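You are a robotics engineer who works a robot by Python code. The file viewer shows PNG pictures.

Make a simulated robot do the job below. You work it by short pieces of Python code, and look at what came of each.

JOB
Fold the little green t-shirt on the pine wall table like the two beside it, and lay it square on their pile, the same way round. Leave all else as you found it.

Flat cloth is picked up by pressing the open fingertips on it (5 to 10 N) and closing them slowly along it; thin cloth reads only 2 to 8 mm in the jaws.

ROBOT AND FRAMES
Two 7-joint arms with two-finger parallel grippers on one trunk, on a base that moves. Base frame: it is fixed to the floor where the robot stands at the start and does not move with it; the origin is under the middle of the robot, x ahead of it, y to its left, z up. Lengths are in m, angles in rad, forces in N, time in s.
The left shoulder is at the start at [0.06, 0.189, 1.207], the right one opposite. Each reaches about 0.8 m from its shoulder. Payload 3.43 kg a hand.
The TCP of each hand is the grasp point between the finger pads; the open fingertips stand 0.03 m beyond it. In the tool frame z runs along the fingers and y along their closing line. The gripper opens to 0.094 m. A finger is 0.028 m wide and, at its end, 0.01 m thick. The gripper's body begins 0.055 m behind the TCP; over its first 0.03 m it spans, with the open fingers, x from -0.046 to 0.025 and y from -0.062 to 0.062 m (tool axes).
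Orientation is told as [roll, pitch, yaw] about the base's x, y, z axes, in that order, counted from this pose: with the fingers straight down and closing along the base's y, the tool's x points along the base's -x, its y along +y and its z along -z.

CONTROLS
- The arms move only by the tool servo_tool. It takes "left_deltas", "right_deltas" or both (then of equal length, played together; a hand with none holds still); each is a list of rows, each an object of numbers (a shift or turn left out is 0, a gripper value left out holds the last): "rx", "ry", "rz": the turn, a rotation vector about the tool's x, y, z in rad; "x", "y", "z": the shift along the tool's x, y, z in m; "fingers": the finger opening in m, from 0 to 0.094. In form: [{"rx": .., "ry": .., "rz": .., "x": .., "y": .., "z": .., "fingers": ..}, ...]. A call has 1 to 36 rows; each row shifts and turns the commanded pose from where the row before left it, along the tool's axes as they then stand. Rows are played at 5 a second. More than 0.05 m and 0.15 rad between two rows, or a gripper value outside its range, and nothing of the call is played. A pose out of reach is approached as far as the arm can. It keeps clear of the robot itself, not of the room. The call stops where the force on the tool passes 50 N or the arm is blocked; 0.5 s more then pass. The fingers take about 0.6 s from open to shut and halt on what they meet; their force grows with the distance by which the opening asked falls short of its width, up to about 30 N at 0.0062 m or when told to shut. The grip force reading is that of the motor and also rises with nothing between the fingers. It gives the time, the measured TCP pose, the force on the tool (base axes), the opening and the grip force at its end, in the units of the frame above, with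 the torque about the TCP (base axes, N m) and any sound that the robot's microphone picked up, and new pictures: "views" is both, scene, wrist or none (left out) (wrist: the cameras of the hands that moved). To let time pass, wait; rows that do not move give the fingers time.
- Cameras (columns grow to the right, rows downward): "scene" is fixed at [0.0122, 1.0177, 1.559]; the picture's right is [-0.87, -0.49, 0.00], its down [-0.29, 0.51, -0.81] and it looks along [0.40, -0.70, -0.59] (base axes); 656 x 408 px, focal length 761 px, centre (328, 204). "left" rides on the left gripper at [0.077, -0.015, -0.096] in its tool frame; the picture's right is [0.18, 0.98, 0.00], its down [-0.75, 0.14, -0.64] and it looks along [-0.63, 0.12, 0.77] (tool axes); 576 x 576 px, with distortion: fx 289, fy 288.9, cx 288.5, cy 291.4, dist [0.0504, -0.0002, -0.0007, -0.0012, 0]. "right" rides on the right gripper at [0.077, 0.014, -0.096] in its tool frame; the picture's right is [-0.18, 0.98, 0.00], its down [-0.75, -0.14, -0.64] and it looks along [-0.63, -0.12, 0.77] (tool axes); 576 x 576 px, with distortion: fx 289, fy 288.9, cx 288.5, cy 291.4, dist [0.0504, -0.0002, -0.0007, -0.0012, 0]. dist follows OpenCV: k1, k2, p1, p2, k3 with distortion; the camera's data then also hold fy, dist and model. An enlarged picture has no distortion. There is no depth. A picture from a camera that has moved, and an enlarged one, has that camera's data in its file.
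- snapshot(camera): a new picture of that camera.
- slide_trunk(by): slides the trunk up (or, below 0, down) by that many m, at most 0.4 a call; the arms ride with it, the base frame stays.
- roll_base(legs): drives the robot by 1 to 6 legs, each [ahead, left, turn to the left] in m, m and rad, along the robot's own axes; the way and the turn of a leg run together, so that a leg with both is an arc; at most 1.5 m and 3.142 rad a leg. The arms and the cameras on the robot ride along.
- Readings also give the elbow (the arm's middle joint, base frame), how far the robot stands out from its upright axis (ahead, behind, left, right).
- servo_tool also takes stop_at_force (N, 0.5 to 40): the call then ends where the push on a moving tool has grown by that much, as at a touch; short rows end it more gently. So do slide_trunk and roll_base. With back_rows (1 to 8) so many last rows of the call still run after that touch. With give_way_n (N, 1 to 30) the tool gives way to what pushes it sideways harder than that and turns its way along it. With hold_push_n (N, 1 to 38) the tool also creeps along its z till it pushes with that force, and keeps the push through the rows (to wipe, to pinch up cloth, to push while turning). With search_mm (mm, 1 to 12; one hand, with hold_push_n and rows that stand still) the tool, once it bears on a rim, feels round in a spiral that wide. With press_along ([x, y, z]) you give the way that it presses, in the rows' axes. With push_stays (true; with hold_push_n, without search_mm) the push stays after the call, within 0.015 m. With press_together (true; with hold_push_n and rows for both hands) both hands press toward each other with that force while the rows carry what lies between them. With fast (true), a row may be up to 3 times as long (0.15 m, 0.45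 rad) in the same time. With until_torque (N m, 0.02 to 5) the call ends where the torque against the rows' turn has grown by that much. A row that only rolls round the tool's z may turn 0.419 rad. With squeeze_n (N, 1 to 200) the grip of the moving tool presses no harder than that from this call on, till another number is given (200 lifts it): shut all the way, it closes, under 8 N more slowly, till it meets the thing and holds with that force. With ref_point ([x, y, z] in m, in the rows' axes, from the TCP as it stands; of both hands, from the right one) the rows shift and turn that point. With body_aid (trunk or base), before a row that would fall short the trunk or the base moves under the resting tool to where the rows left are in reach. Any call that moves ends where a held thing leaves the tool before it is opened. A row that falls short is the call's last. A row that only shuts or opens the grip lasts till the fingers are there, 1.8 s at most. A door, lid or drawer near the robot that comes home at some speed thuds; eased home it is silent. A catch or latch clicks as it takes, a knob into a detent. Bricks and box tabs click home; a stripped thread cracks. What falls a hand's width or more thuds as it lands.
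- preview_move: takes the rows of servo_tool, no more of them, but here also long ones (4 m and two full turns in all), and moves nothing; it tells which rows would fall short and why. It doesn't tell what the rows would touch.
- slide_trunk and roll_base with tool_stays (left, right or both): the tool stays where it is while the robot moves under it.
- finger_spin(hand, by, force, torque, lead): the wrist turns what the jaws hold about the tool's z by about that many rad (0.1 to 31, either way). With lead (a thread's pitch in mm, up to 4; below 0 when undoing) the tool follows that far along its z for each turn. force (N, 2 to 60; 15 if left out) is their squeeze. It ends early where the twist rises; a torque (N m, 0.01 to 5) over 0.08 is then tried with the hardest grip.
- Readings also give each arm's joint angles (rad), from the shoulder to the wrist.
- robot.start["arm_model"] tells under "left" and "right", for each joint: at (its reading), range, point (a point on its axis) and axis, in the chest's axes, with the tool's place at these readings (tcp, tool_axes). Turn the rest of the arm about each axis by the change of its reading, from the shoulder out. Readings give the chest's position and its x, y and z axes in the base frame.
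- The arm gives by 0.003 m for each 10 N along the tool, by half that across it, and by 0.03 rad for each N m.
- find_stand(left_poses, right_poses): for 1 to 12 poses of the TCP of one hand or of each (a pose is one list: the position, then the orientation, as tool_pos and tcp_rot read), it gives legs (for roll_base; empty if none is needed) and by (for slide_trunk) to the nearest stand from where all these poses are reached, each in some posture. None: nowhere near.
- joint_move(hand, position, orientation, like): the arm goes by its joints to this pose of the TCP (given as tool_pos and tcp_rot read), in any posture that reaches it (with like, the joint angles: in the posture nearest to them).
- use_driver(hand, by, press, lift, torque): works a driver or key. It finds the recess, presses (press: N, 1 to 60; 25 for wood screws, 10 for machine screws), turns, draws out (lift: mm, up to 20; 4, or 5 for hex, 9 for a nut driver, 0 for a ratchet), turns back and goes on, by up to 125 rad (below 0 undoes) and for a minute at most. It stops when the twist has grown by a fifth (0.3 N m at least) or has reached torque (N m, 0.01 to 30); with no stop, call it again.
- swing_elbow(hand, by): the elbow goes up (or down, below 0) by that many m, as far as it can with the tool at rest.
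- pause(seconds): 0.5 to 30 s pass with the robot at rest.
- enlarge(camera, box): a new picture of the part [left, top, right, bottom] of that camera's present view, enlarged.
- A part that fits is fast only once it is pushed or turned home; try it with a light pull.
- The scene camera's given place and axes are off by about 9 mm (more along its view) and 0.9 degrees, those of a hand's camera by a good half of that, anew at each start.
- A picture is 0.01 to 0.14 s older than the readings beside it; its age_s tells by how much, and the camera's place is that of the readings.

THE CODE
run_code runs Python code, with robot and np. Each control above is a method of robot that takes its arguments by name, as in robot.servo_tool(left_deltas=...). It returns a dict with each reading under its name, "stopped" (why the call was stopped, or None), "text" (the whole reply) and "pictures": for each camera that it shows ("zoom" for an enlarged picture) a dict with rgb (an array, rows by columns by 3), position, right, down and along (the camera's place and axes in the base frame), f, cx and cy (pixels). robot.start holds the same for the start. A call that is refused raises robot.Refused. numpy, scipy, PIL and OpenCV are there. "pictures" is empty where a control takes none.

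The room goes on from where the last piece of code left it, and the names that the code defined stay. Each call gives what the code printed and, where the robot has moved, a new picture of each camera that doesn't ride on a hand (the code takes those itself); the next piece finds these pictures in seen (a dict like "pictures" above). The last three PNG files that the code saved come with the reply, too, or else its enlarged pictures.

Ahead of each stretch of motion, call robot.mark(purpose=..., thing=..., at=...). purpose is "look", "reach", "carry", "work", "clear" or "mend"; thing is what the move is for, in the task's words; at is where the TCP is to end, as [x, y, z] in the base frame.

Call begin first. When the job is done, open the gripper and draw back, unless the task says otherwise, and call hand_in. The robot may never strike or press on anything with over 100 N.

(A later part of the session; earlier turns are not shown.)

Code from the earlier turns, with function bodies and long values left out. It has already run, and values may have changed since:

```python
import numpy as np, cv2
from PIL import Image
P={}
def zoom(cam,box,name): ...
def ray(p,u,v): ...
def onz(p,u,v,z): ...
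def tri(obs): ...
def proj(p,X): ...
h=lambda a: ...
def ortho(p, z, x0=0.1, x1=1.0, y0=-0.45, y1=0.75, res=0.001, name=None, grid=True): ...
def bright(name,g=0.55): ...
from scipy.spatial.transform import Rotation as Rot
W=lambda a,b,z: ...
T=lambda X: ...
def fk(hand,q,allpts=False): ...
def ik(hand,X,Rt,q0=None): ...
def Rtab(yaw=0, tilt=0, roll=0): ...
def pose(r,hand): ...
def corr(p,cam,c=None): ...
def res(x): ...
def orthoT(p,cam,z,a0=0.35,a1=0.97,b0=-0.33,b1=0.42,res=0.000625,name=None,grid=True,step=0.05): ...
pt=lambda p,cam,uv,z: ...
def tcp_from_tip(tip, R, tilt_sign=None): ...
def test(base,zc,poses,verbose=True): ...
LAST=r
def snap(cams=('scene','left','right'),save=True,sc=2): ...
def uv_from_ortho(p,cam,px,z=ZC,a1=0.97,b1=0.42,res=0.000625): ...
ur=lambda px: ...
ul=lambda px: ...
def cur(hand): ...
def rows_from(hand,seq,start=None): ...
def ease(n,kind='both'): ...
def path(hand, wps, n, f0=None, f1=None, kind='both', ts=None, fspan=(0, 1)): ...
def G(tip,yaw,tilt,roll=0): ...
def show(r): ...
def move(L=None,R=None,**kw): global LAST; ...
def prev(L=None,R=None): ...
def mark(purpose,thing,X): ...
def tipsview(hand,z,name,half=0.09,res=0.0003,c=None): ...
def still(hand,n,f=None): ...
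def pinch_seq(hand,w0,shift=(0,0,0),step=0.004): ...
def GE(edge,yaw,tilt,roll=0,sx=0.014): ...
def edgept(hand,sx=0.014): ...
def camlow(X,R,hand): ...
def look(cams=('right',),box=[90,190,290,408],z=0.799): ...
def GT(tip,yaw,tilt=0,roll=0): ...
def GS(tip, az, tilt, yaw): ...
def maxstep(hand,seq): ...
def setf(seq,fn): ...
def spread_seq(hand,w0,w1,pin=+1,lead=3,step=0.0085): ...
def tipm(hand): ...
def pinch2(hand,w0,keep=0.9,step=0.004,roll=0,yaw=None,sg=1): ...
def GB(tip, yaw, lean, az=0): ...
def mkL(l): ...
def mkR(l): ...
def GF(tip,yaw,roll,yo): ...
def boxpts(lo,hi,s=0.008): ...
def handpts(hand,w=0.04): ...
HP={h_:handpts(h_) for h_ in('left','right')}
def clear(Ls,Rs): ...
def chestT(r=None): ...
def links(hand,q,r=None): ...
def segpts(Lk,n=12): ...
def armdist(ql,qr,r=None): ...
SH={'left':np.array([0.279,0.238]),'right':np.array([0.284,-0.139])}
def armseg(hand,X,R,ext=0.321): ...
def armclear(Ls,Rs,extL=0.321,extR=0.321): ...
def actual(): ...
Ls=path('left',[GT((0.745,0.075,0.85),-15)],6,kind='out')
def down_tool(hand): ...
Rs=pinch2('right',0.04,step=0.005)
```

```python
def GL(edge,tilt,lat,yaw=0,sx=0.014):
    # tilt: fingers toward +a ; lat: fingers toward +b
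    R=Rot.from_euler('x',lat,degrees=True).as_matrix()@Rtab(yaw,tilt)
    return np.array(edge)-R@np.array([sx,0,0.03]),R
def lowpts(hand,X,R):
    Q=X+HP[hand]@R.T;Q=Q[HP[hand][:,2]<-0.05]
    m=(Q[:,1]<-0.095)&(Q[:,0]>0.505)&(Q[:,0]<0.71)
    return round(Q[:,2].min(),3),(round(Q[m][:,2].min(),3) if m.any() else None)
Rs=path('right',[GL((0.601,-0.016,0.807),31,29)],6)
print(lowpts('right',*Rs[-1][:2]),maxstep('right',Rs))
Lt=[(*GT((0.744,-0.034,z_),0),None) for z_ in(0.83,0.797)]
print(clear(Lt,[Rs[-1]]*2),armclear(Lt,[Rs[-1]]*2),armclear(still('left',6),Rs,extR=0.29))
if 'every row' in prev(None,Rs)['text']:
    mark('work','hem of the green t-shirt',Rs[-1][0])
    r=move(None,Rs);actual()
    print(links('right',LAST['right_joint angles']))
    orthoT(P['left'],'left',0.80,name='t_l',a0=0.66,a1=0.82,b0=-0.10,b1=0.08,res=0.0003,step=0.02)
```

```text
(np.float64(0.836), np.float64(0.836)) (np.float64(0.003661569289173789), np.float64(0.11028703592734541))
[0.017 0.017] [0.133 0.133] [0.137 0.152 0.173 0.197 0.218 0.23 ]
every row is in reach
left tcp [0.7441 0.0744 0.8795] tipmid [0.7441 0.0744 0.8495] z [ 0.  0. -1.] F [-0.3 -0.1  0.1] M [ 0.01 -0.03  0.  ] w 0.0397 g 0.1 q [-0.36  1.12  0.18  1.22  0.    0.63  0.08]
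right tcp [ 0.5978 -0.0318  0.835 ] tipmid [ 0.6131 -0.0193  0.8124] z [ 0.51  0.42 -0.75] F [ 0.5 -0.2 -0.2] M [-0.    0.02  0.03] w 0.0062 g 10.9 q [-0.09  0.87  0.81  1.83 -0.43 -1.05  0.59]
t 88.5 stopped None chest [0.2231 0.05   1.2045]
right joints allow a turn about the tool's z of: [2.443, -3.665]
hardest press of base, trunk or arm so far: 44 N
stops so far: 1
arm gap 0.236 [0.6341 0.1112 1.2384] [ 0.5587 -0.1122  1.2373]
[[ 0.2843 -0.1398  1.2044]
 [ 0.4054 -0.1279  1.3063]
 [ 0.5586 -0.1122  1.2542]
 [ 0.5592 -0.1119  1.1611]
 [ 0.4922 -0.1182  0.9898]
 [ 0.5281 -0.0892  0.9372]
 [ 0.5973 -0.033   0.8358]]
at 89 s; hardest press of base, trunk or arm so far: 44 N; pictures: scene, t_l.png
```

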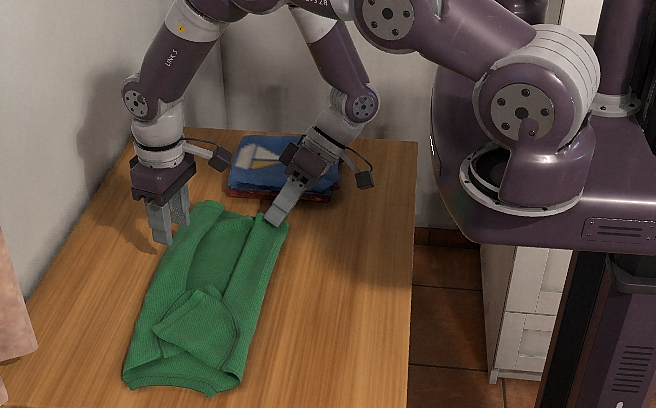

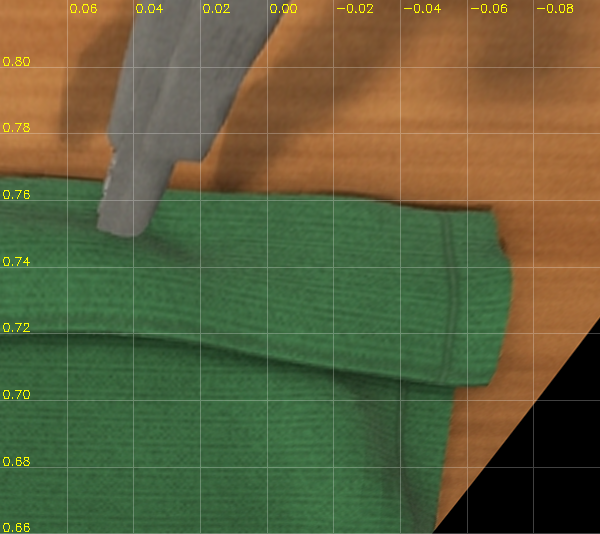

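```python
Ls=path('left',[GT((0.745,0.0,0.842),-12),GT((0.744,-0.034,0.82),-11)],8)
print(clear(Ls,still('right',8)),armclear(Ls,still('right',8),extR=0.28))
if 'every row' in prev(Ls,None)['text']:
    mark('reach','far hem corner of the green t-shirt',Ls[-1][0])
    r=move(Ls,None);actual()
    snap(save=False)
    Image.fromarray(tipsview('left',0.80,None)).save('tips.png')
```

```text
[0.079 0.066 0.05  0.036 0.027 0.016 0.011 0.011] [0.228 0.218 0.205 0.192 0.18  0.17  0.162 0.157]
every row is in reach
left tcp [ 0.7437 -0.0329  0.8496] tipmid [ 0.7435 -0.0328  0.8196] z [-0.  0. -1.] F [-0.4 -0.1  0. ] M [ 0.01 -0.04  0.  ] w 0.0397 g 0.1 q [-0.55  1.4   0.05  0.87  0.    0.82  0.34]
right tcp [ 0.5979 -0.0318  0.8349] tipmid [ 0.6132 -0.0193  0.8123] z [ 0.51  0.42 -0.75] F [ 0.4 -0.2 -0.2] M [0.   0.03 0.03] w 0.0062 g 10.4 q [-0.09  0.87  0.81  1.83 -0.43 -1.05  0.59]
t 91.2 stopped None chest [0.2229 0.05   1.2045]
left joints allow a turn about the tool's z of: [3.316, -2.618]
hardest press of base, trunk or arm so far: 44 N
stops so far: 1
arm gap 0.16 [0.6385 0.0264 1.1703] [ 0.559  -0.112   1.1693]
at 91 s; hardest press of base, trunk or arm so far: 44 N; pictures: scene, tips.png
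```

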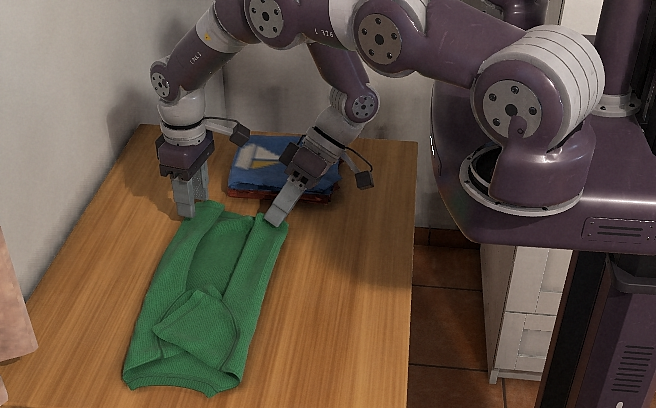

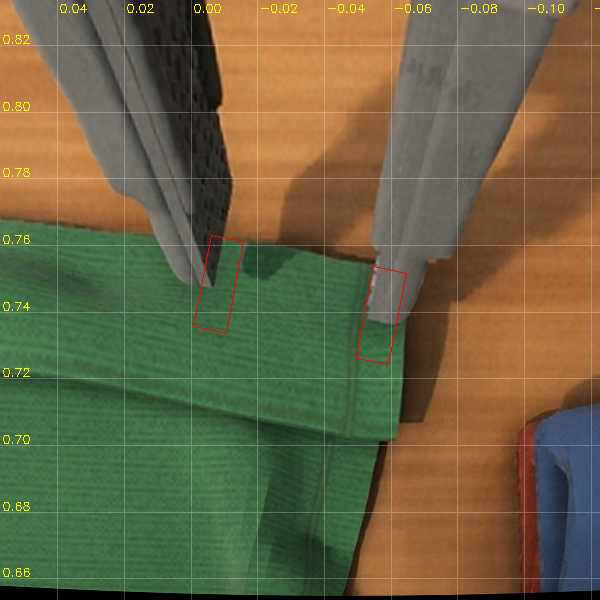

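```python
Ls=path('left',[GT((0.744,-0.036,0.801),-11)],4)
print(clear(Ls,still('right',4)),clear([(*GT((0.747,-0.02,0.795),-11),None)],still('right',1)))
if 'every row' in prev(Ls,None)['text']:
    mark('reach','far hem corner of the green t-shirt',Ls[-1][0])
    r=move(Ls,None)
    r=move(still('left',5),None,hold_push_n=7)
    if r['stopped'] is None and r['left_force'][2]>4:
        Ls=pinch2('left',0.04,step=0.005)
        mark('work','pinch the far hem corner of the green t-shirt',Ls[-1][0])
        r=move(Ls,None,hold_push_n=7)
    actual()
    look(('left','right'),box=[150,180,310,280])
```

```text
[0.011 0.011 0.011 0.012] [0.015]
every row is in reach
left tcp [ 0.7439 -0.0366  0.8317] tipmid [ 0.7441 -0.0367  0.8017] z [ 0. -0. -1.] F [-0.1  0.   0.3] M [ 0.01 -0.    0.  ] w 0.0397 g 0.0 q [-0.55  1.46  0.04  0.83  0.    0.8   0.34]
right tcp [ 0.598  -0.0318  0.8349] tipmid [ 0.6133 -0.0193  0.8123] z [ 0.51  0.42 -0.75] F [ 0.4 -0.2 -0.2] M [-0.    0.02  0.03] w 0.0062 g 11.2 q [-0.09  0.87  0.81  1.83 -0.43 -1.05  0.59]
t 92.3 stopped None chest [0.223  0.0499 1.2045]
left joints allow a turn about the tool's z of: [3.316, -2.618]
hardest press of base, trunk or arm so far: 44 N
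stops so far: 1
left tcp [ 0.7445 -0.0363  0.8272] tipmid [ 0.7446 -0.0365  0.7972] z [ 0.   -0.01 -1.  ] F [-1.4  0.4  7.1] M [ 0.02  0.09 -0.01] w 0.0397 g 0.0 q [-0.55  1.48  0.04  0.8   0.    0.81  0.34]
right tcp [ 0.5977 -0.0317  0.8349] tipmid [ 0.613  -0.0192  0.8123] z [ 0.51  0.42 -0.75] F [ 0.5 -0.2 -0.2] M [-0.    0.02  0.03] w 0.0062 g 11.2 q [-0.09  0.87  0.81  1.83 -0.43 -1.05  0.59]
t 93.5 stopped None chest [0.2222 0.05   1.2046]
left joints allow a turn about the tool's z of: [3.316, -2.618]
hardest press of base, trunk or arm so far: 44 N
stops so far: 1
left tcp [ 0.7482 -0.0218  0.8264] tipmid [ 0.7482 -0.022   0.7964] z [ 0.   -0.01 -1.  ] F [ 0.3 -1.2  7. ] M [-0.03  0.08  0.03] w 0.0028 g 29.5 q [-0.52  1.46  0.06  0.83  0.01  0.79  0.31]
right tcp [ 0.5979 -0.0318  0.8349] tipmid [ 0.6132 -0.0193  0.8123] z [ 0.51  0.42 -0.75] F [ 0.4 -0.2 -0.2] M [-0.    0.02  0.04] w 0.0062 g 10.6 q [-0.09  0.87  0.81  1.83 -0.43 -1.05  0.59]
t 95.9 stopped None chest [0.2226 0.0499 1.2045]
left joints allow a turn about the tool's z of: [3.316, -2.618]
hardest press of base, trunk or arm so far: 44 N
stops so far: 1
arm gap 0.171 [0.632  0.0417 1.1613] [ 0.5588 -0.1123  1.161 ]
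z1 (408, 656, 3) {'position': array([0.0122, 1.0177, 1.559 ]), 'right': array([-0.8714, -0.4906,  0.    ]), 'down': array([-0.2891,  0.5134, -0.808 ]), 'along': array([ 0.3964, -0.7041, -0.5892]), 'f': 3106.3, 'cx': 727.8, 'cy': 97.9, 'age_s': 0.039}
at 96 s; hardest press of base, trunk or arm so far: 44 N; pictures: scene, z1.png, t_s.png, hands.png
```

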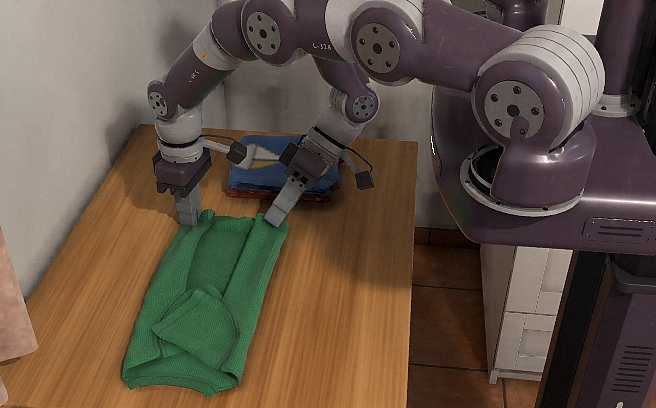

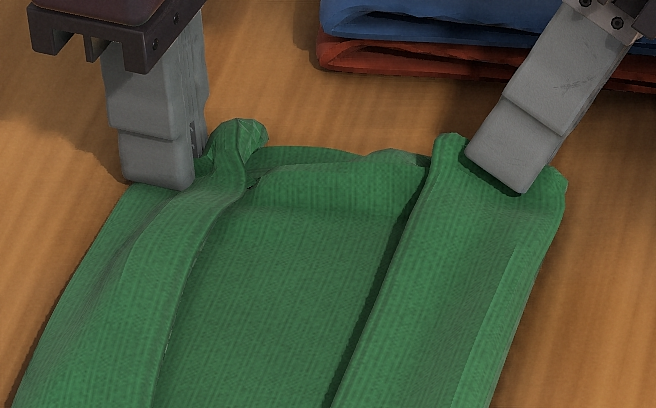

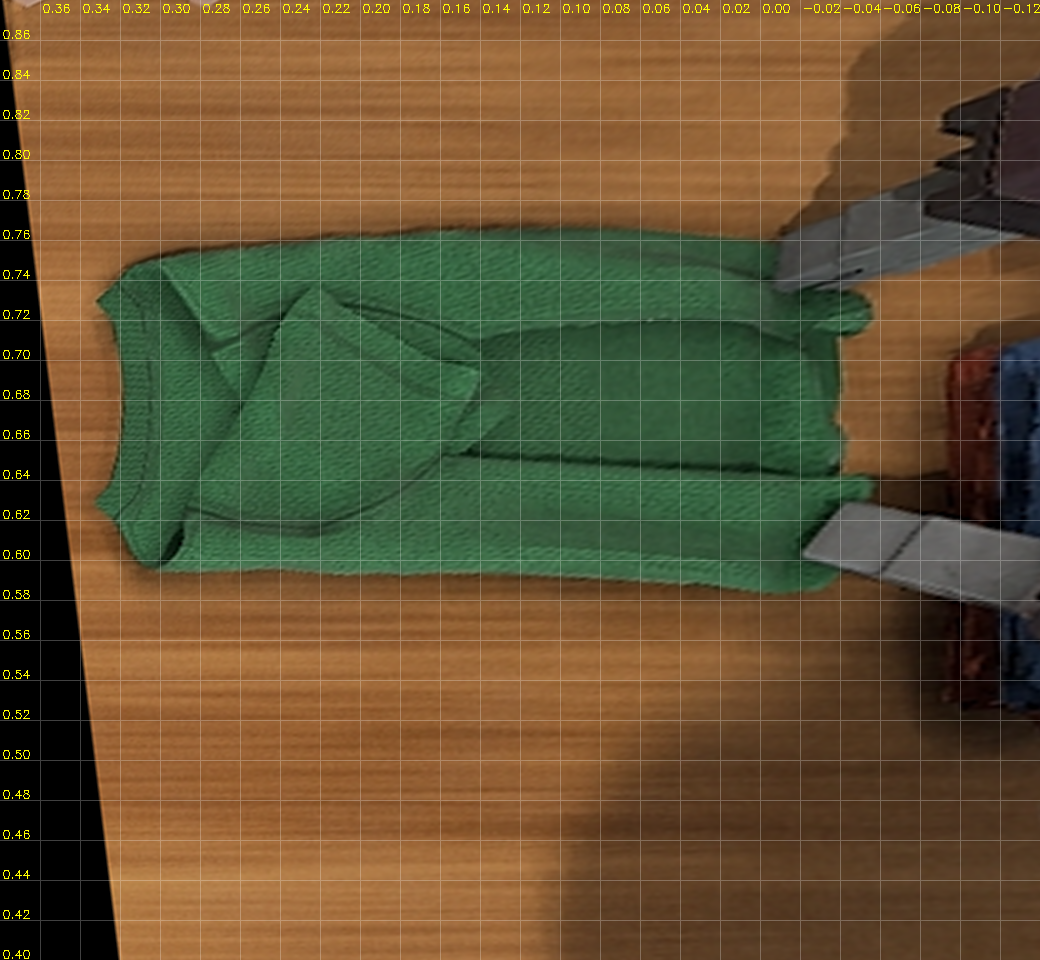

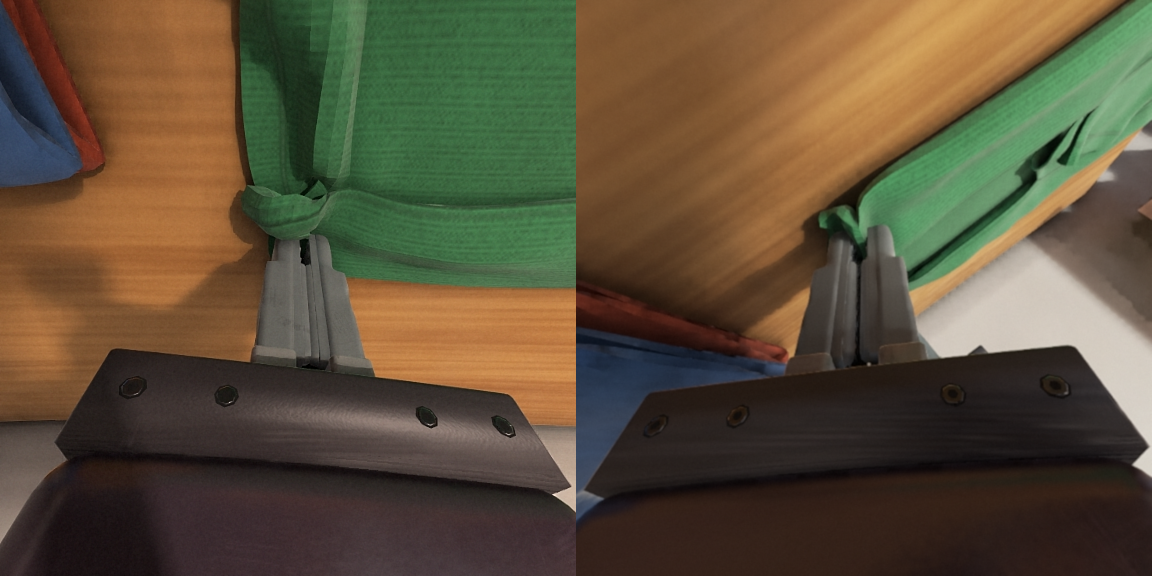

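```python
Ls=path('left',[GL((0.737,-0.008,0.835),0,-12,yaw=-8)],5,kind='in')
Rs=path('right',[GL((0.602,-0.005,0.838),30,28)],5,kind='in')
print(edgept('left'),clear(Ls,Rs),armclear(Ls,Rs))
if 'every row' in prev(Ls,Rs)['text']:
    mark('work','fold the green t-shirt in half',Ls[-1][0])
    r=move(Ls,Rs);actual()
    look(('left','right'),box=[150,180,310,280])
```

```text
[ 0.7345 -0.0193  0.7964] [0.017 0.019 0.02  0.02  0.02 ] [0.148 0.153 0.159 0.166 0.174]
every row is in reach
left tcp [ 0.7491 -0.0035  0.8617] tipmid [ 0.7492 -0.0094  0.8323] z [ 0.01 -0.2  -0.98] F [-0.2  0.2  0. ] M [ 0.   -0.02  0.01] w 0.0028 g 30.4 q [-0.42  1.23  0.17  1.06  0.31  0.62  0.02]
right tcp [ 0.5982 -0.0204  0.8665] tipmid [ 0.6132 -0.0082  0.8436] z [ 0.5   0.41 -0.76] F [ 0.3 -0.1 -0.2] M [-0.01  0.    0.02] w 0.0062 g 11.3 q [-0.15  0.75  0.78  1.93 -0.39 -1.    0.62]
t 97.4 stopped None chest [0.223  0.0506 1.2045]
left joints allow a turn about the tool's z of: [2.967, -2.967]
right joints allow a turn about the tool's z of: [2.443, -3.665]
hardest press of base, trunk or arm so far: 44 N
stops so far: 1
arm gap 0.198 [0.6334 0.085  1.2101] [ 0.5533 -0.0956  1.2065]
z1 (408, 656, 3) {'position': array([0.0122, 1.0177, 1.559 ]), 'right': array([-0.8714, -0.4906,  0.    ]), 'down': array([-0.2891,  0.5134, -0.808 ]), 'along': array([ 0.3964, -0.7041, -0.5892]), 'f': 3106.3, 'cx': 727.8, 'cy': 97.9, 'age_s': 0.096}
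at 98 s; hardest press of base, trunk or arm so far: 44 N; pictures: scene, z1.png, t_s.png, hands.png
```

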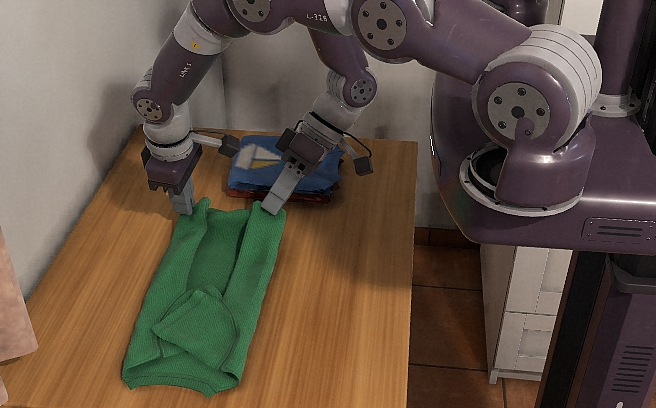

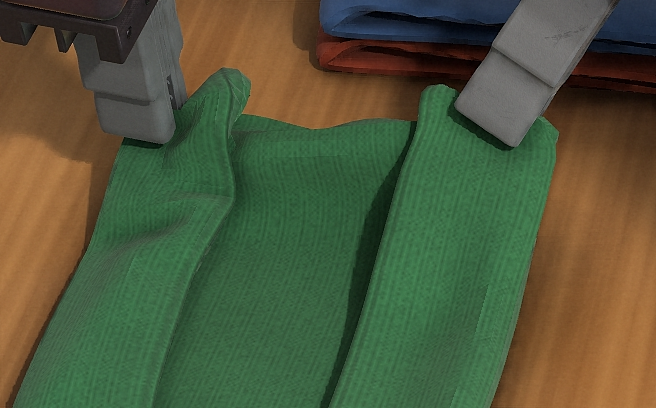

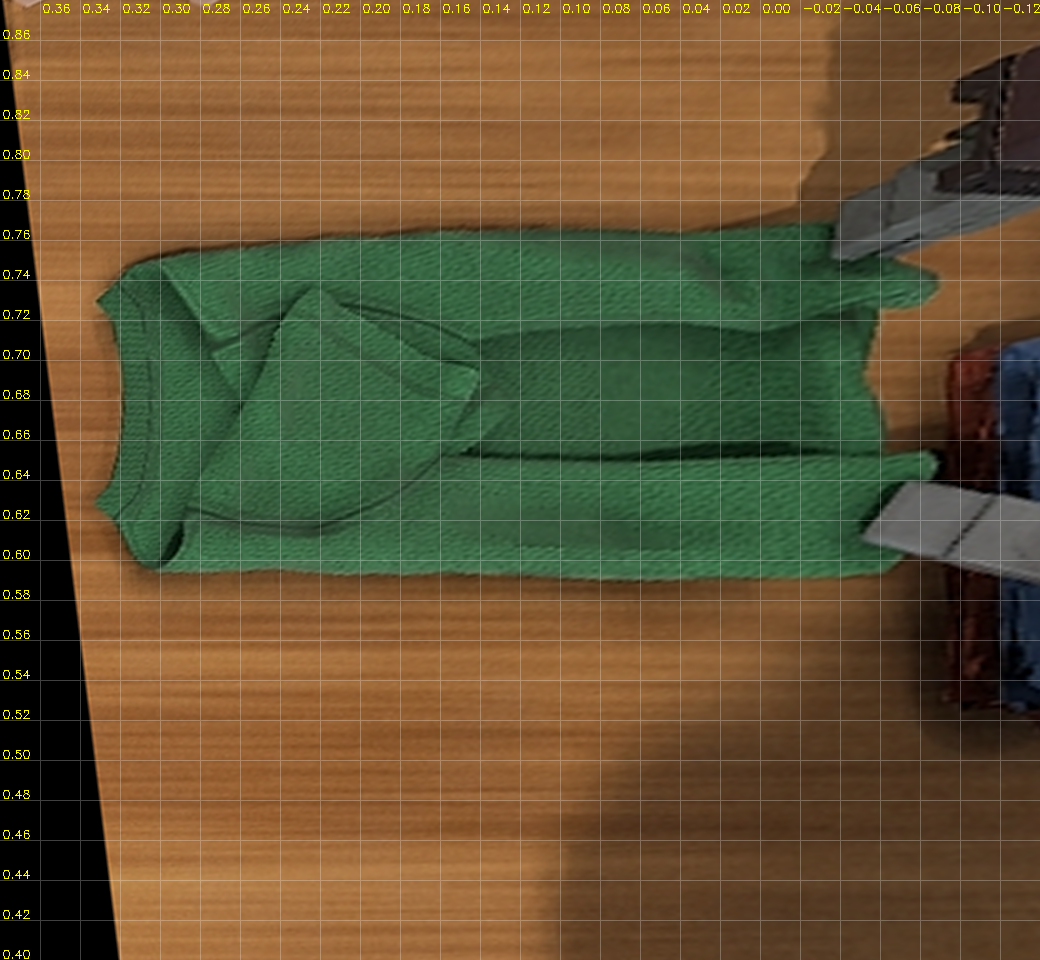

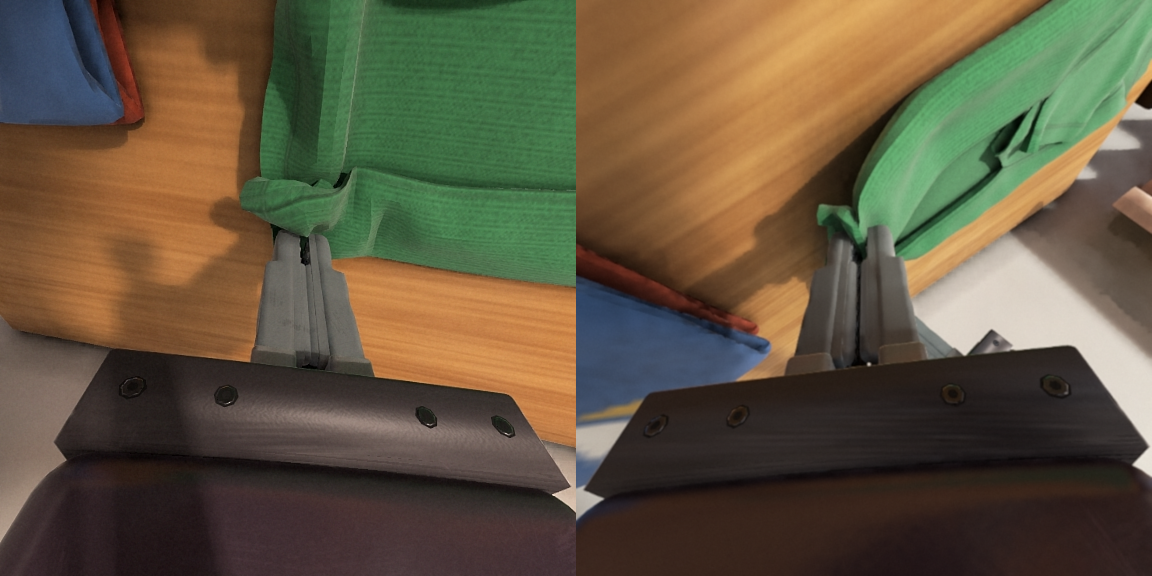

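```python
print(edgept('left'),edgept('right'))
N=14;ts=[0,0.27,0.62,1]
Ls=path('left',[GL((0.735,0.035,0.89),0,-20,yaw=-4),GL((0.734,0.125,0.922),0,-28,yaw=0),GL((0.733,0.215,0.885),0,-32,yaw=0)],N,ts=ts)
Rs=path('right',[GL((0.603,0.038,0.892),27,27),GL((0.604,0.128,0.924),23,26),GL((0.605,0.218,0.887),20,25)],N,ts=ts)
print(clear(Ls,Rs),armclear(Ls,Rs),maxstep('left',Ls))
pr=prev(Ls,Rs)
Le=[(*GL((0.732,0.268,0.818),0,-33),None)];Re=[(*GL((0.607,0.272,0.818),20,24),None)]
print(clear(Le,Re),armclear(Le,Re));pr2=prev(Ls+Le,Rs+Re)
```

```text
[ 0.7354 -0.0075  0.8318] [ 0.6011 -0.0049  0.8374]
[0.019 0.018 0.016 0.015 0.013 0.012 0.011 0.011 0.01  0.01  0.011 0.011
 0.012 0.012] [0.173 0.175 0.178 0.182 0.184 0.186 0.187 0.19  0.191 0.191 0.183 0.176
 0.171 0.168] (np.float64(0.028578572879598464), np.float64(0.04747839362894634))
every row is in reach
[0.009] [0.138]
every row is in reach
at 98 s; hardest press of base, trunk or arm so far: 44 N; pictures: scene
```

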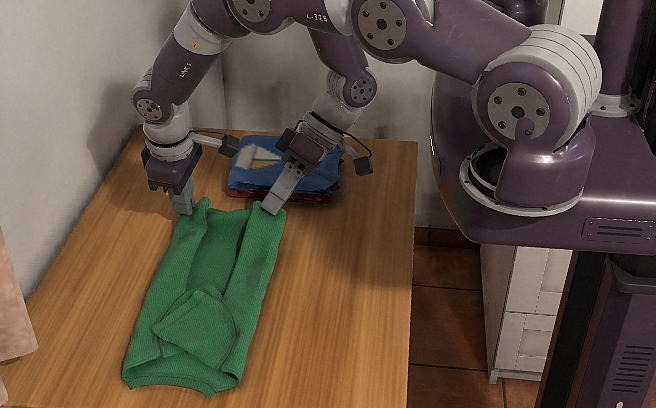

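```python
Ls=path('left',[GL((0.735,0.035,0.89),0,-22,yaw=-6),GL((0.734,0.125,0.922),0,-30,yaw=-4),GL((0.733,0.215,0.885),0,-33,yaw=-3)],N,ts=ts)
Rs=path('right',[GL((0.603,0.038,0.892),30,28),GL((0.604,0.128,0.924),29,28),GL((0.605,0.218,0.887),28,28)],N,ts=ts)
Le=[(*GL((0.732,0.268,0.818),0,-33,yaw=-2),None)];Re=[(*GL((0.607,0.272,0.818),27,28),None)]
print(clear(Ls+Le,Rs+Re),armclear(Ls+Le,Rs+Re))
if 'every row' in prev(Ls+Le,Rs+Re)['text']:
    mark('work','fold the green t-shirt in half',Le[-1][0])
    r=move(Ls,Rs);actual()
    look(('left','right'),box=[90,200,330,408])
```

```text
[0.019 0.019 0.019 0.02  0.022 0.024 0.026 0.028 0.028 0.029 0.029 0.03
 0.03  0.03  0.025] [0.173 0.177 0.18  0.184 0.185 0.185 0.184 0.184 0.183 0.181 0.18  0.177
 0.171 0.167 0.139]
every row is in reach
left tcp [0.7476 0.2311 0.9091] tipmid [0.7475 0.2147 0.884 ] z [-0.   -0.55 -0.84] F [-0.3  0.7  0.2] M [-0.02 -0.02  0.02] w 0.0028 g 29.8 q [ 0.2   1.02  0.34  1.18  0.75  0.9  -0.84]
right tcp [0.6031 0.2031 0.9166] tipmid [0.6172 0.2157 0.8933] z [ 0.47  0.42 -0.78] F [ 0.5 -0.2 -0.3] M [-0.01  0.01  0.03] w 0.0062 g 11.4 q [-0.84  0.72  0.53  1.76  0.14 -0.56  0.82]
t 101.4 stopped None chest [0.2229 0.0522 1.2043]
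left joints allow a turn about the tool's z of: [2.094, -3.84]
right joints allow a turn about the tool's z of: [2.094, -3.84]
hardest press of base, trunk or arm so far: 44 N
stops so far: 1
arm gap 0.186 [0.4548 0.2783 1.2867] [0.4899 0.0973 1.2586]
z1 (408, 656, 3) {'position': array([0.0122, 1.0177, 1.559 ]), 'right': array([-0.8714, -0.4906,  0.    ]), 'down': array([-0.2891,  0.5134, -0.808 ]), 'along': array([ 0.3964, -0.7041, -0.5892]), 'f': 1493.4, 'cx': 559.5, 'cy': 7.8, 'age_s': 0.037}
at 102 s; hardest press of base, trunk or arm so far: 44 N; pictures: scene, z1.png, t_s.png, hands.png
```

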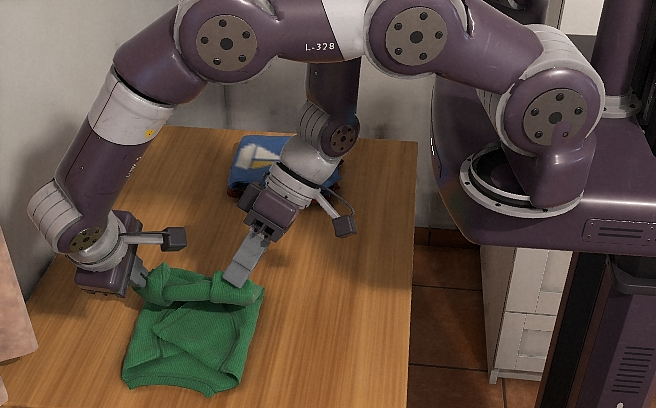

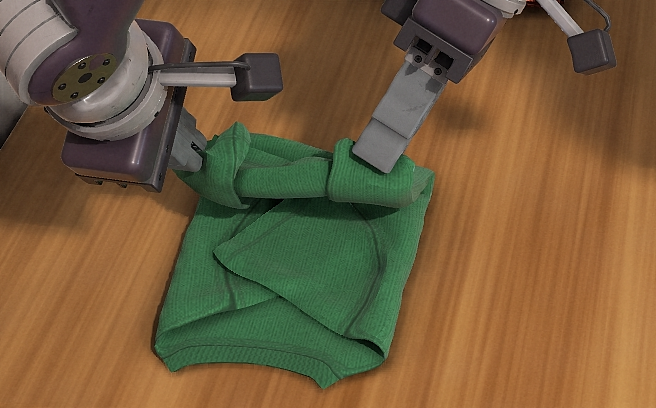

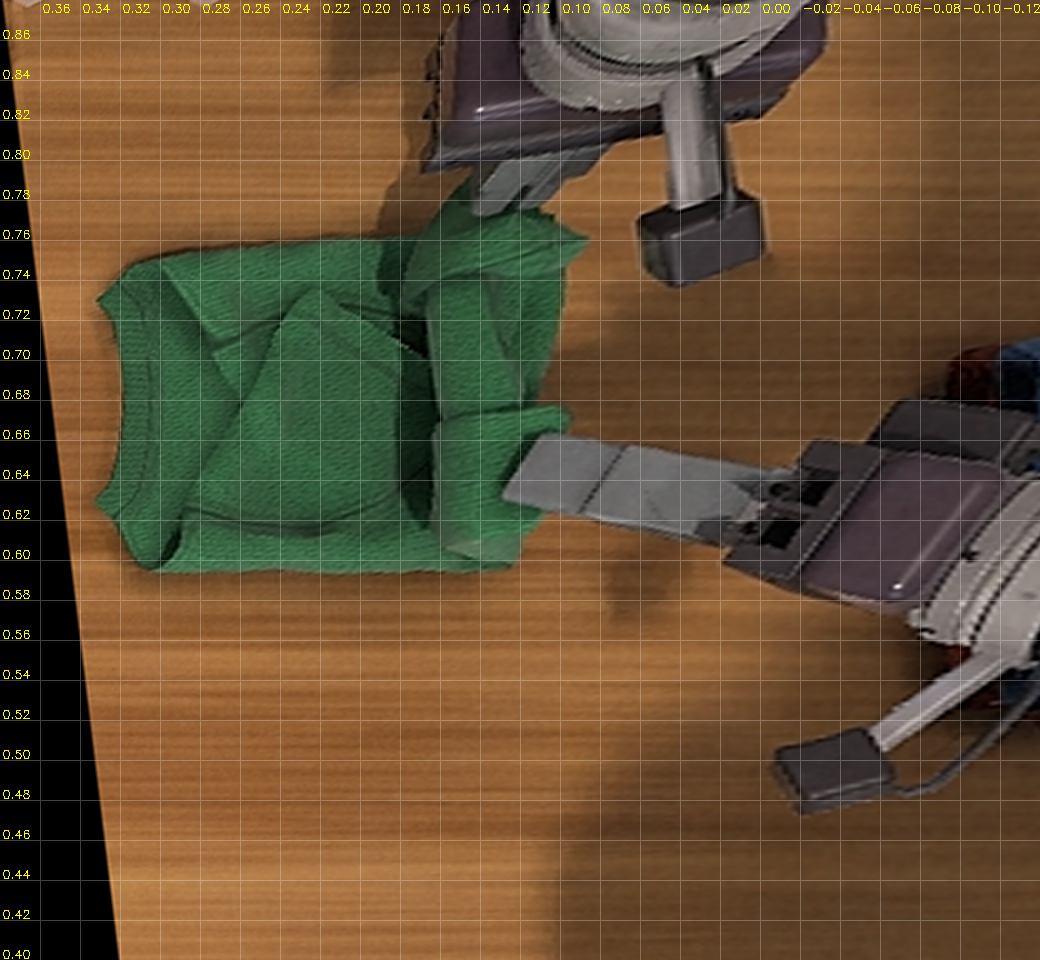

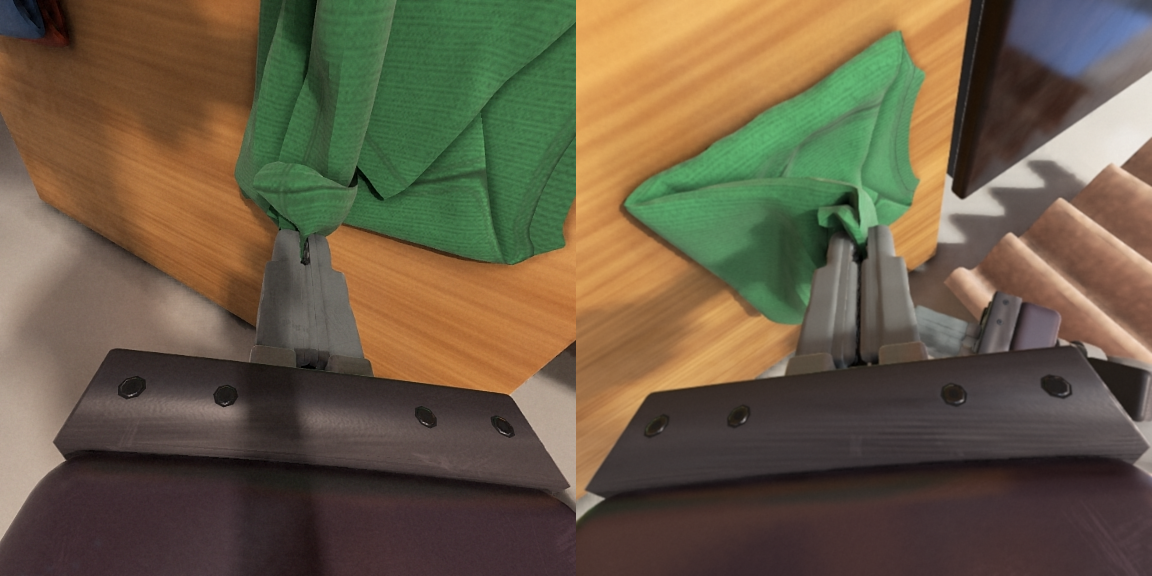

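```python
Ls=path('left',[GL((0.733,0.262,0.858),0,-33,yaw=-2),GL((0.733,0.288,0.826),0,-33,yaw=-2)],7)
Rs=path('right',[GL((0.606,0.247,0.858),28,28),GL((0.607,0.264,0.826),27,28)],7)
print(clear(Ls,Rs),armclear(Ls,Rs))
if 'every row' in prev(Ls,Rs)['text']:
    mark('work','fold the green t-shirt in half',Ls[-1][0])
    r=move(Ls,Rs);actual()
    look(('left','right'),box=[90,250,300,408],z=0.803)
```

```text
[0.033 0.034 0.037 0.041 0.045 0.049 0.051] [0.166 0.162 0.158 0.156 0.154 0.154 0.153]
every row is in reach
left tcp [0.7467 0.3035 0.8512] tipmid [0.7468 0.2872 0.826 ] z [ 0.   -0.54 -0.84] F [0.2 0.5 0.3] M [-0.01  0.02 -0.02] w 0.0028 g 30.4 q [ 0.34  1.26  0.28  0.98  0.67  0.96 -0.88]
right tcp [0.6054 0.2475 0.8551] tipmid [0.6192 0.26   0.8316] z [ 0.46  0.42 -0.78] F [ 0.6 -0.1  0. ] M [0.   0.05 0.04] w 0.0062 g 10.9 q [-0.91  0.97  0.49  1.51  0.24 -0.5   0.79]
t 104.0 stopped None chest [0.2229 0.0526 1.2043]
left joints allow a turn about the tool's z of: [2.094, -3.84]
right joints allow a turn about the tool's z of: [2.269, -3.665]
hardest press of base, trunk or arm so far: 44 N
stops so far: 1
arm gap 0.181 [0.4341 0.2981 1.2507] [0.4907 0.1352 1.1974]
z1 (408, 656, 3) {'position': array([0.0122, 1.0177, 1.559 ]), 'right': array([-0.8714, -0.4906,  0.    ]), 'down': array([-0.2891,  0.5134, -0.808 ]), 'along': array([ 0.3964, -0.7041, -0.5892]), 'f': 1966.0, 'cx': 671.4, 'cy': -118.8, 'age_s': 0.08}
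at 104 s; hardest press of base, trunk or arm so far: 44 N; pictures: scene, z1.png, t_s.png, hands.png
```

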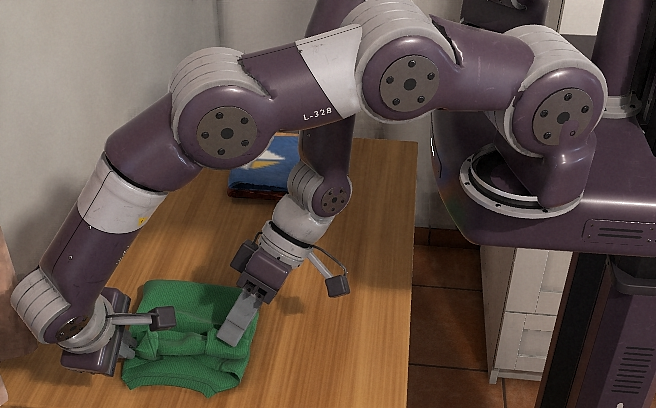

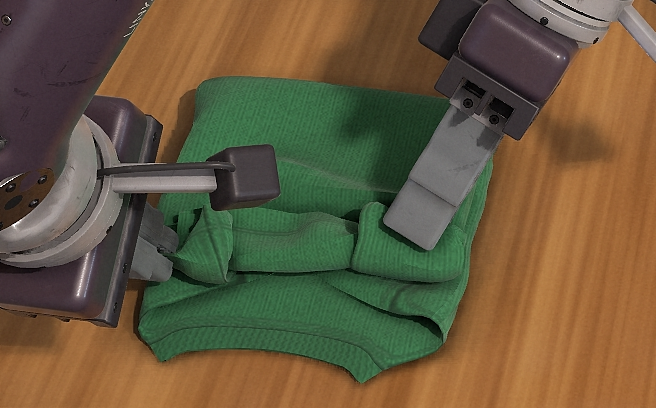

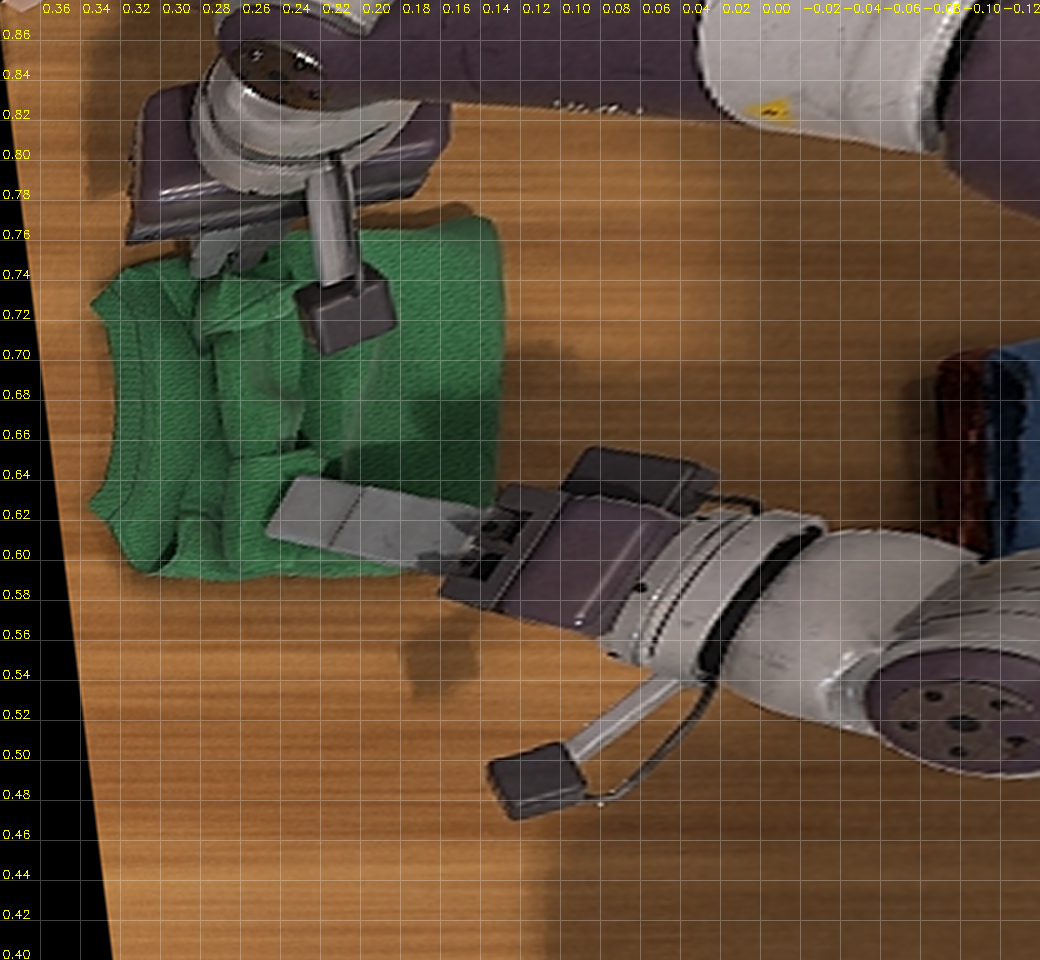

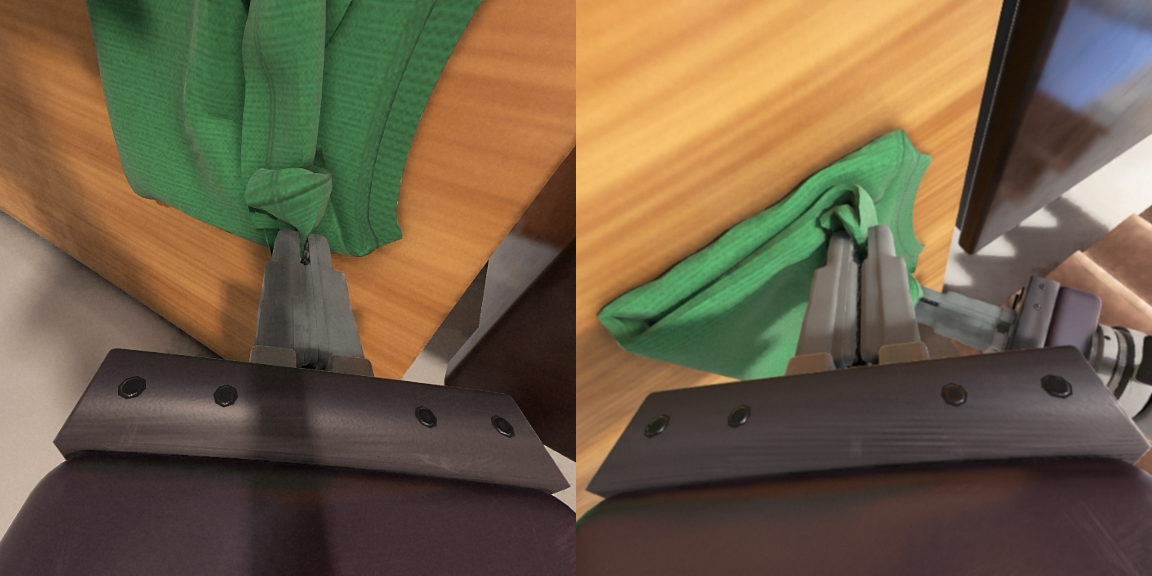

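```python
l1=GL((0.733,0.291,0.821),0,-33,yaw=-2);r1=GL((0.607,0.267,0.821),27,28)
Ls=[(*l1,0.0),(*l1,0.022)]+[(*GL((0.733-0.004*k,0.291+0.003*k,0.821+0.012*k),0,-33+4*k,yaw=-2-4*k),0.022) for k in(1,2,3)]
Rs=[(*r1,0.0),(*r1,0.026)]+[(*GL((0.607+0.002*k,0.267-0.001*k,0.821+0.012*k),27,28),0.026) for k in(1,2,3)]
print(clear(Ls,Rs),armclear(Ls,Rs))
```

```text
[0.051 0.051 0.051 0.052 0.054] [0.152 0.152 0.15  0.147 0.144]
at 104 s; hardest press of base, trunk or arm so far: 44 N; pictures: none, as the robot has not moved
```

```python
if 'every row' in prev(Ls,Rs)['text']:
    mark('clear','hem of the green t-shirt',Ls[-1][0])
    r=move(Ls,Rs);actual()
    look(('left','right'),box=[90,250,300,408],z=0.81)
```

```text
every row is in reach
left tcp [0.734  0.3082 0.8869] tipmid [0.7341 0.2974 0.8589] z [ 0.   -0.36 -0.93] F [-0.2  0.5  0.1] M [-0.06 -0.01  0.01] w 0.0217 g 0.1 q [ 0.29  1.07  0.25  1.27  0.54  0.74 -0.97]
right tcp [0.6124 0.2489 0.887 ] tipmid [0.6259 0.2614 0.8633] z [ 0.45  0.42 -0.79] F [ 0.5 -0.1 -0.2] M [0.01 0.04 0.03] w 0.0264 g 0.0 q [-0.89  0.88  0.49  1.54  0.22 -0.44  0.78]
t 105.7 stopped None chest [0.2228 0.0523 1.2063]
left joints allow a turn about the tool's z of: [2.094, -3.84]
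right joints allow a turn about the tool's z of: [2.269, -3.665]
hardest press of base, trunk or arm so far: 44 N
stops so far: 1
arm gap 0.179 [0.4398 0.2898 1.2847] [0.4932 0.1282 1.2284]
z1 (408, 656, 3) {'position': array([0.0122, 1.0177, 1.559 ]), 'right': array([-0.8714, -0.4906,  0.    ]), 'down': array([-0.2891,  0.5134, -0.808 ]), 'along': array([ 0.3964, -0.7041, -0.5892]), 'f': 1966.0, 'cx': 671.4, 'cy': -118.8, 'age_s': 0.097}
at 106 s; hardest press of base, trunk or arm so far: 44 N; pictures: scene, z1.png, t_s.png, hands.png
```

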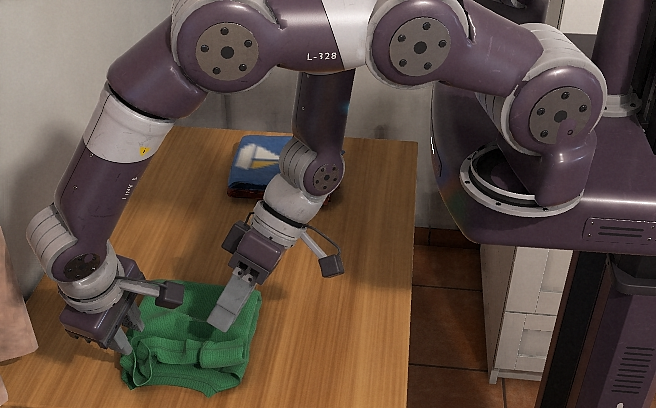

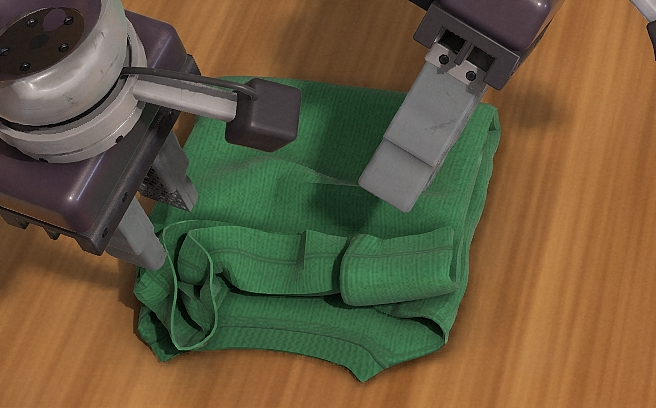

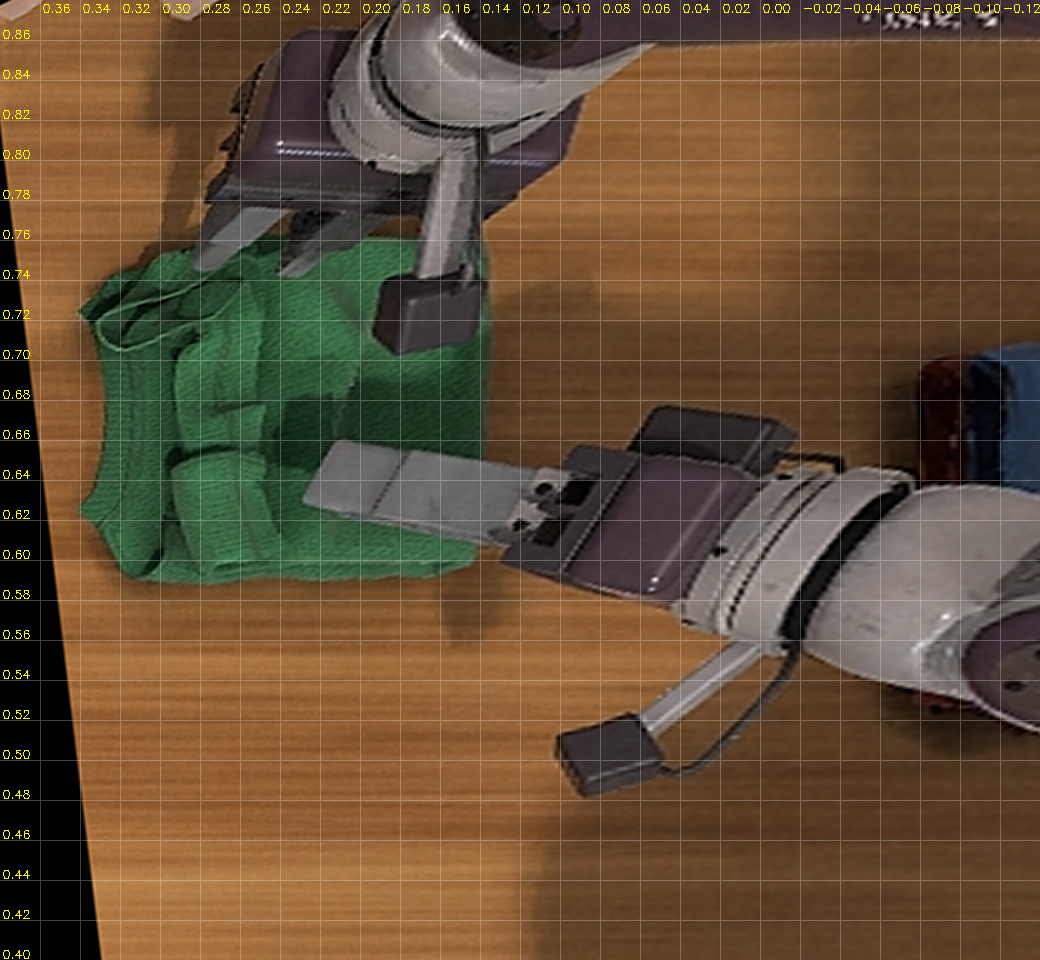

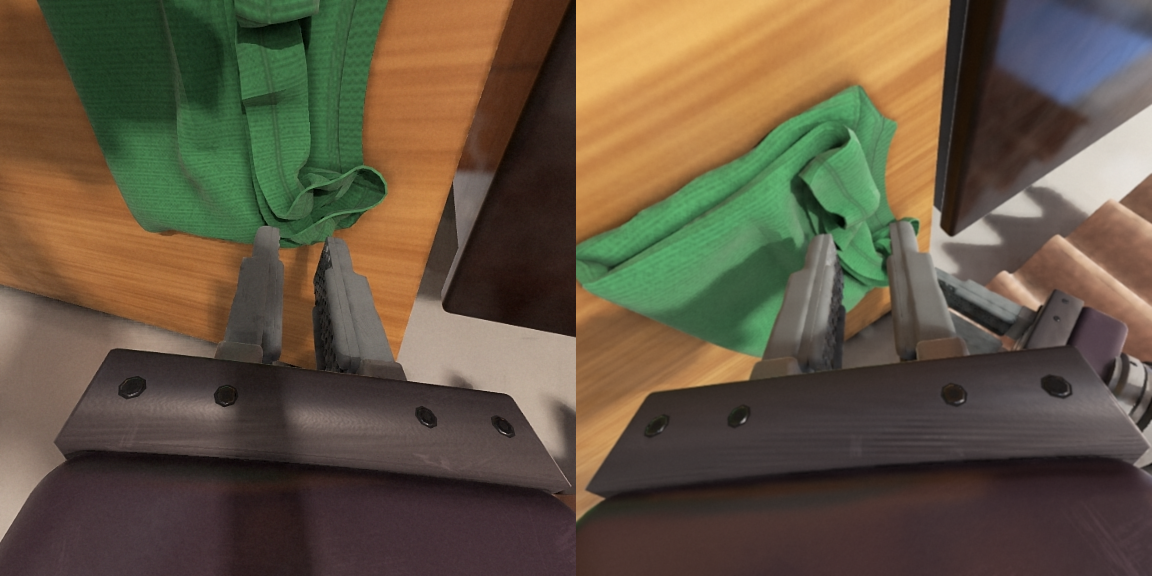

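```python
def GLm(tip,tilt,lat,yaw=0): return GL(tip,tilt,lat,yaw,sx=0.0)
N=16
Rs=path('right',[GLm((0.66,0.19,0.852),18,36),GLm((0.672,0.166,0.835),14,40),GLm((0.672,0.166,0.818),14,40)],N-3,0.026,0.004,fspan=(0,0.01))
Rs=setf(Rs+[Rs[-1]]*3,lambda i:0.004)
Ls=path('left',[GLm((0.705,0.27,0.866),0,-16,yaw=-55),GLm((0.674,0.232,0.852),0,-12,yaw=-88),GLm((0.673,0.224,0.835),0,-10,yaw=-90),GLm((0.673,0.224,0.815),0,-10,yaw=-90)],N,0.022,0.094,fspan=(0.1,0.7))
HP['left']=handpts('left',0.094)
L2=[(*GLm((0.673,b_,0.81),0,l_,yaw=-90),None) for b_,l_ in[(0.24,-3),(0.28,0),(0.335,0)]]
print(maxstep('left',Ls),maxstep('right',Rs));print(clear(Ls+L2,Rs+Rs[-1:]*3));print(armclear(Ls+L2,Rs+Rs[-1:]*3))
pr=prev(Ls+L2,Rs+Rs[-1:]*3)
```

```text
(np.float64(0.01282682567784268), np.float64(0.13668378785389407)) (np.float64(0.01444424771175044), np.float64(0.03538908018020775))
[0.06  0.052 0.038 0.024 0.009 0.005 0.005 0.009 0.02  0.029 0.03  0.027
 0.022 0.015 0.017 0.019 0.019 0.049 0.103]
[0.151 0.161 0.174 0.187 0.202 0.216 0.23  0.242 0.255 0.263 0.263 0.256
 0.248 0.241 0.241 0.241 0.231 0.253 0.293]
every row is in reach
at 106 s; hardest press of base, trunk or arm so far: 44 N; pictures: scene
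```

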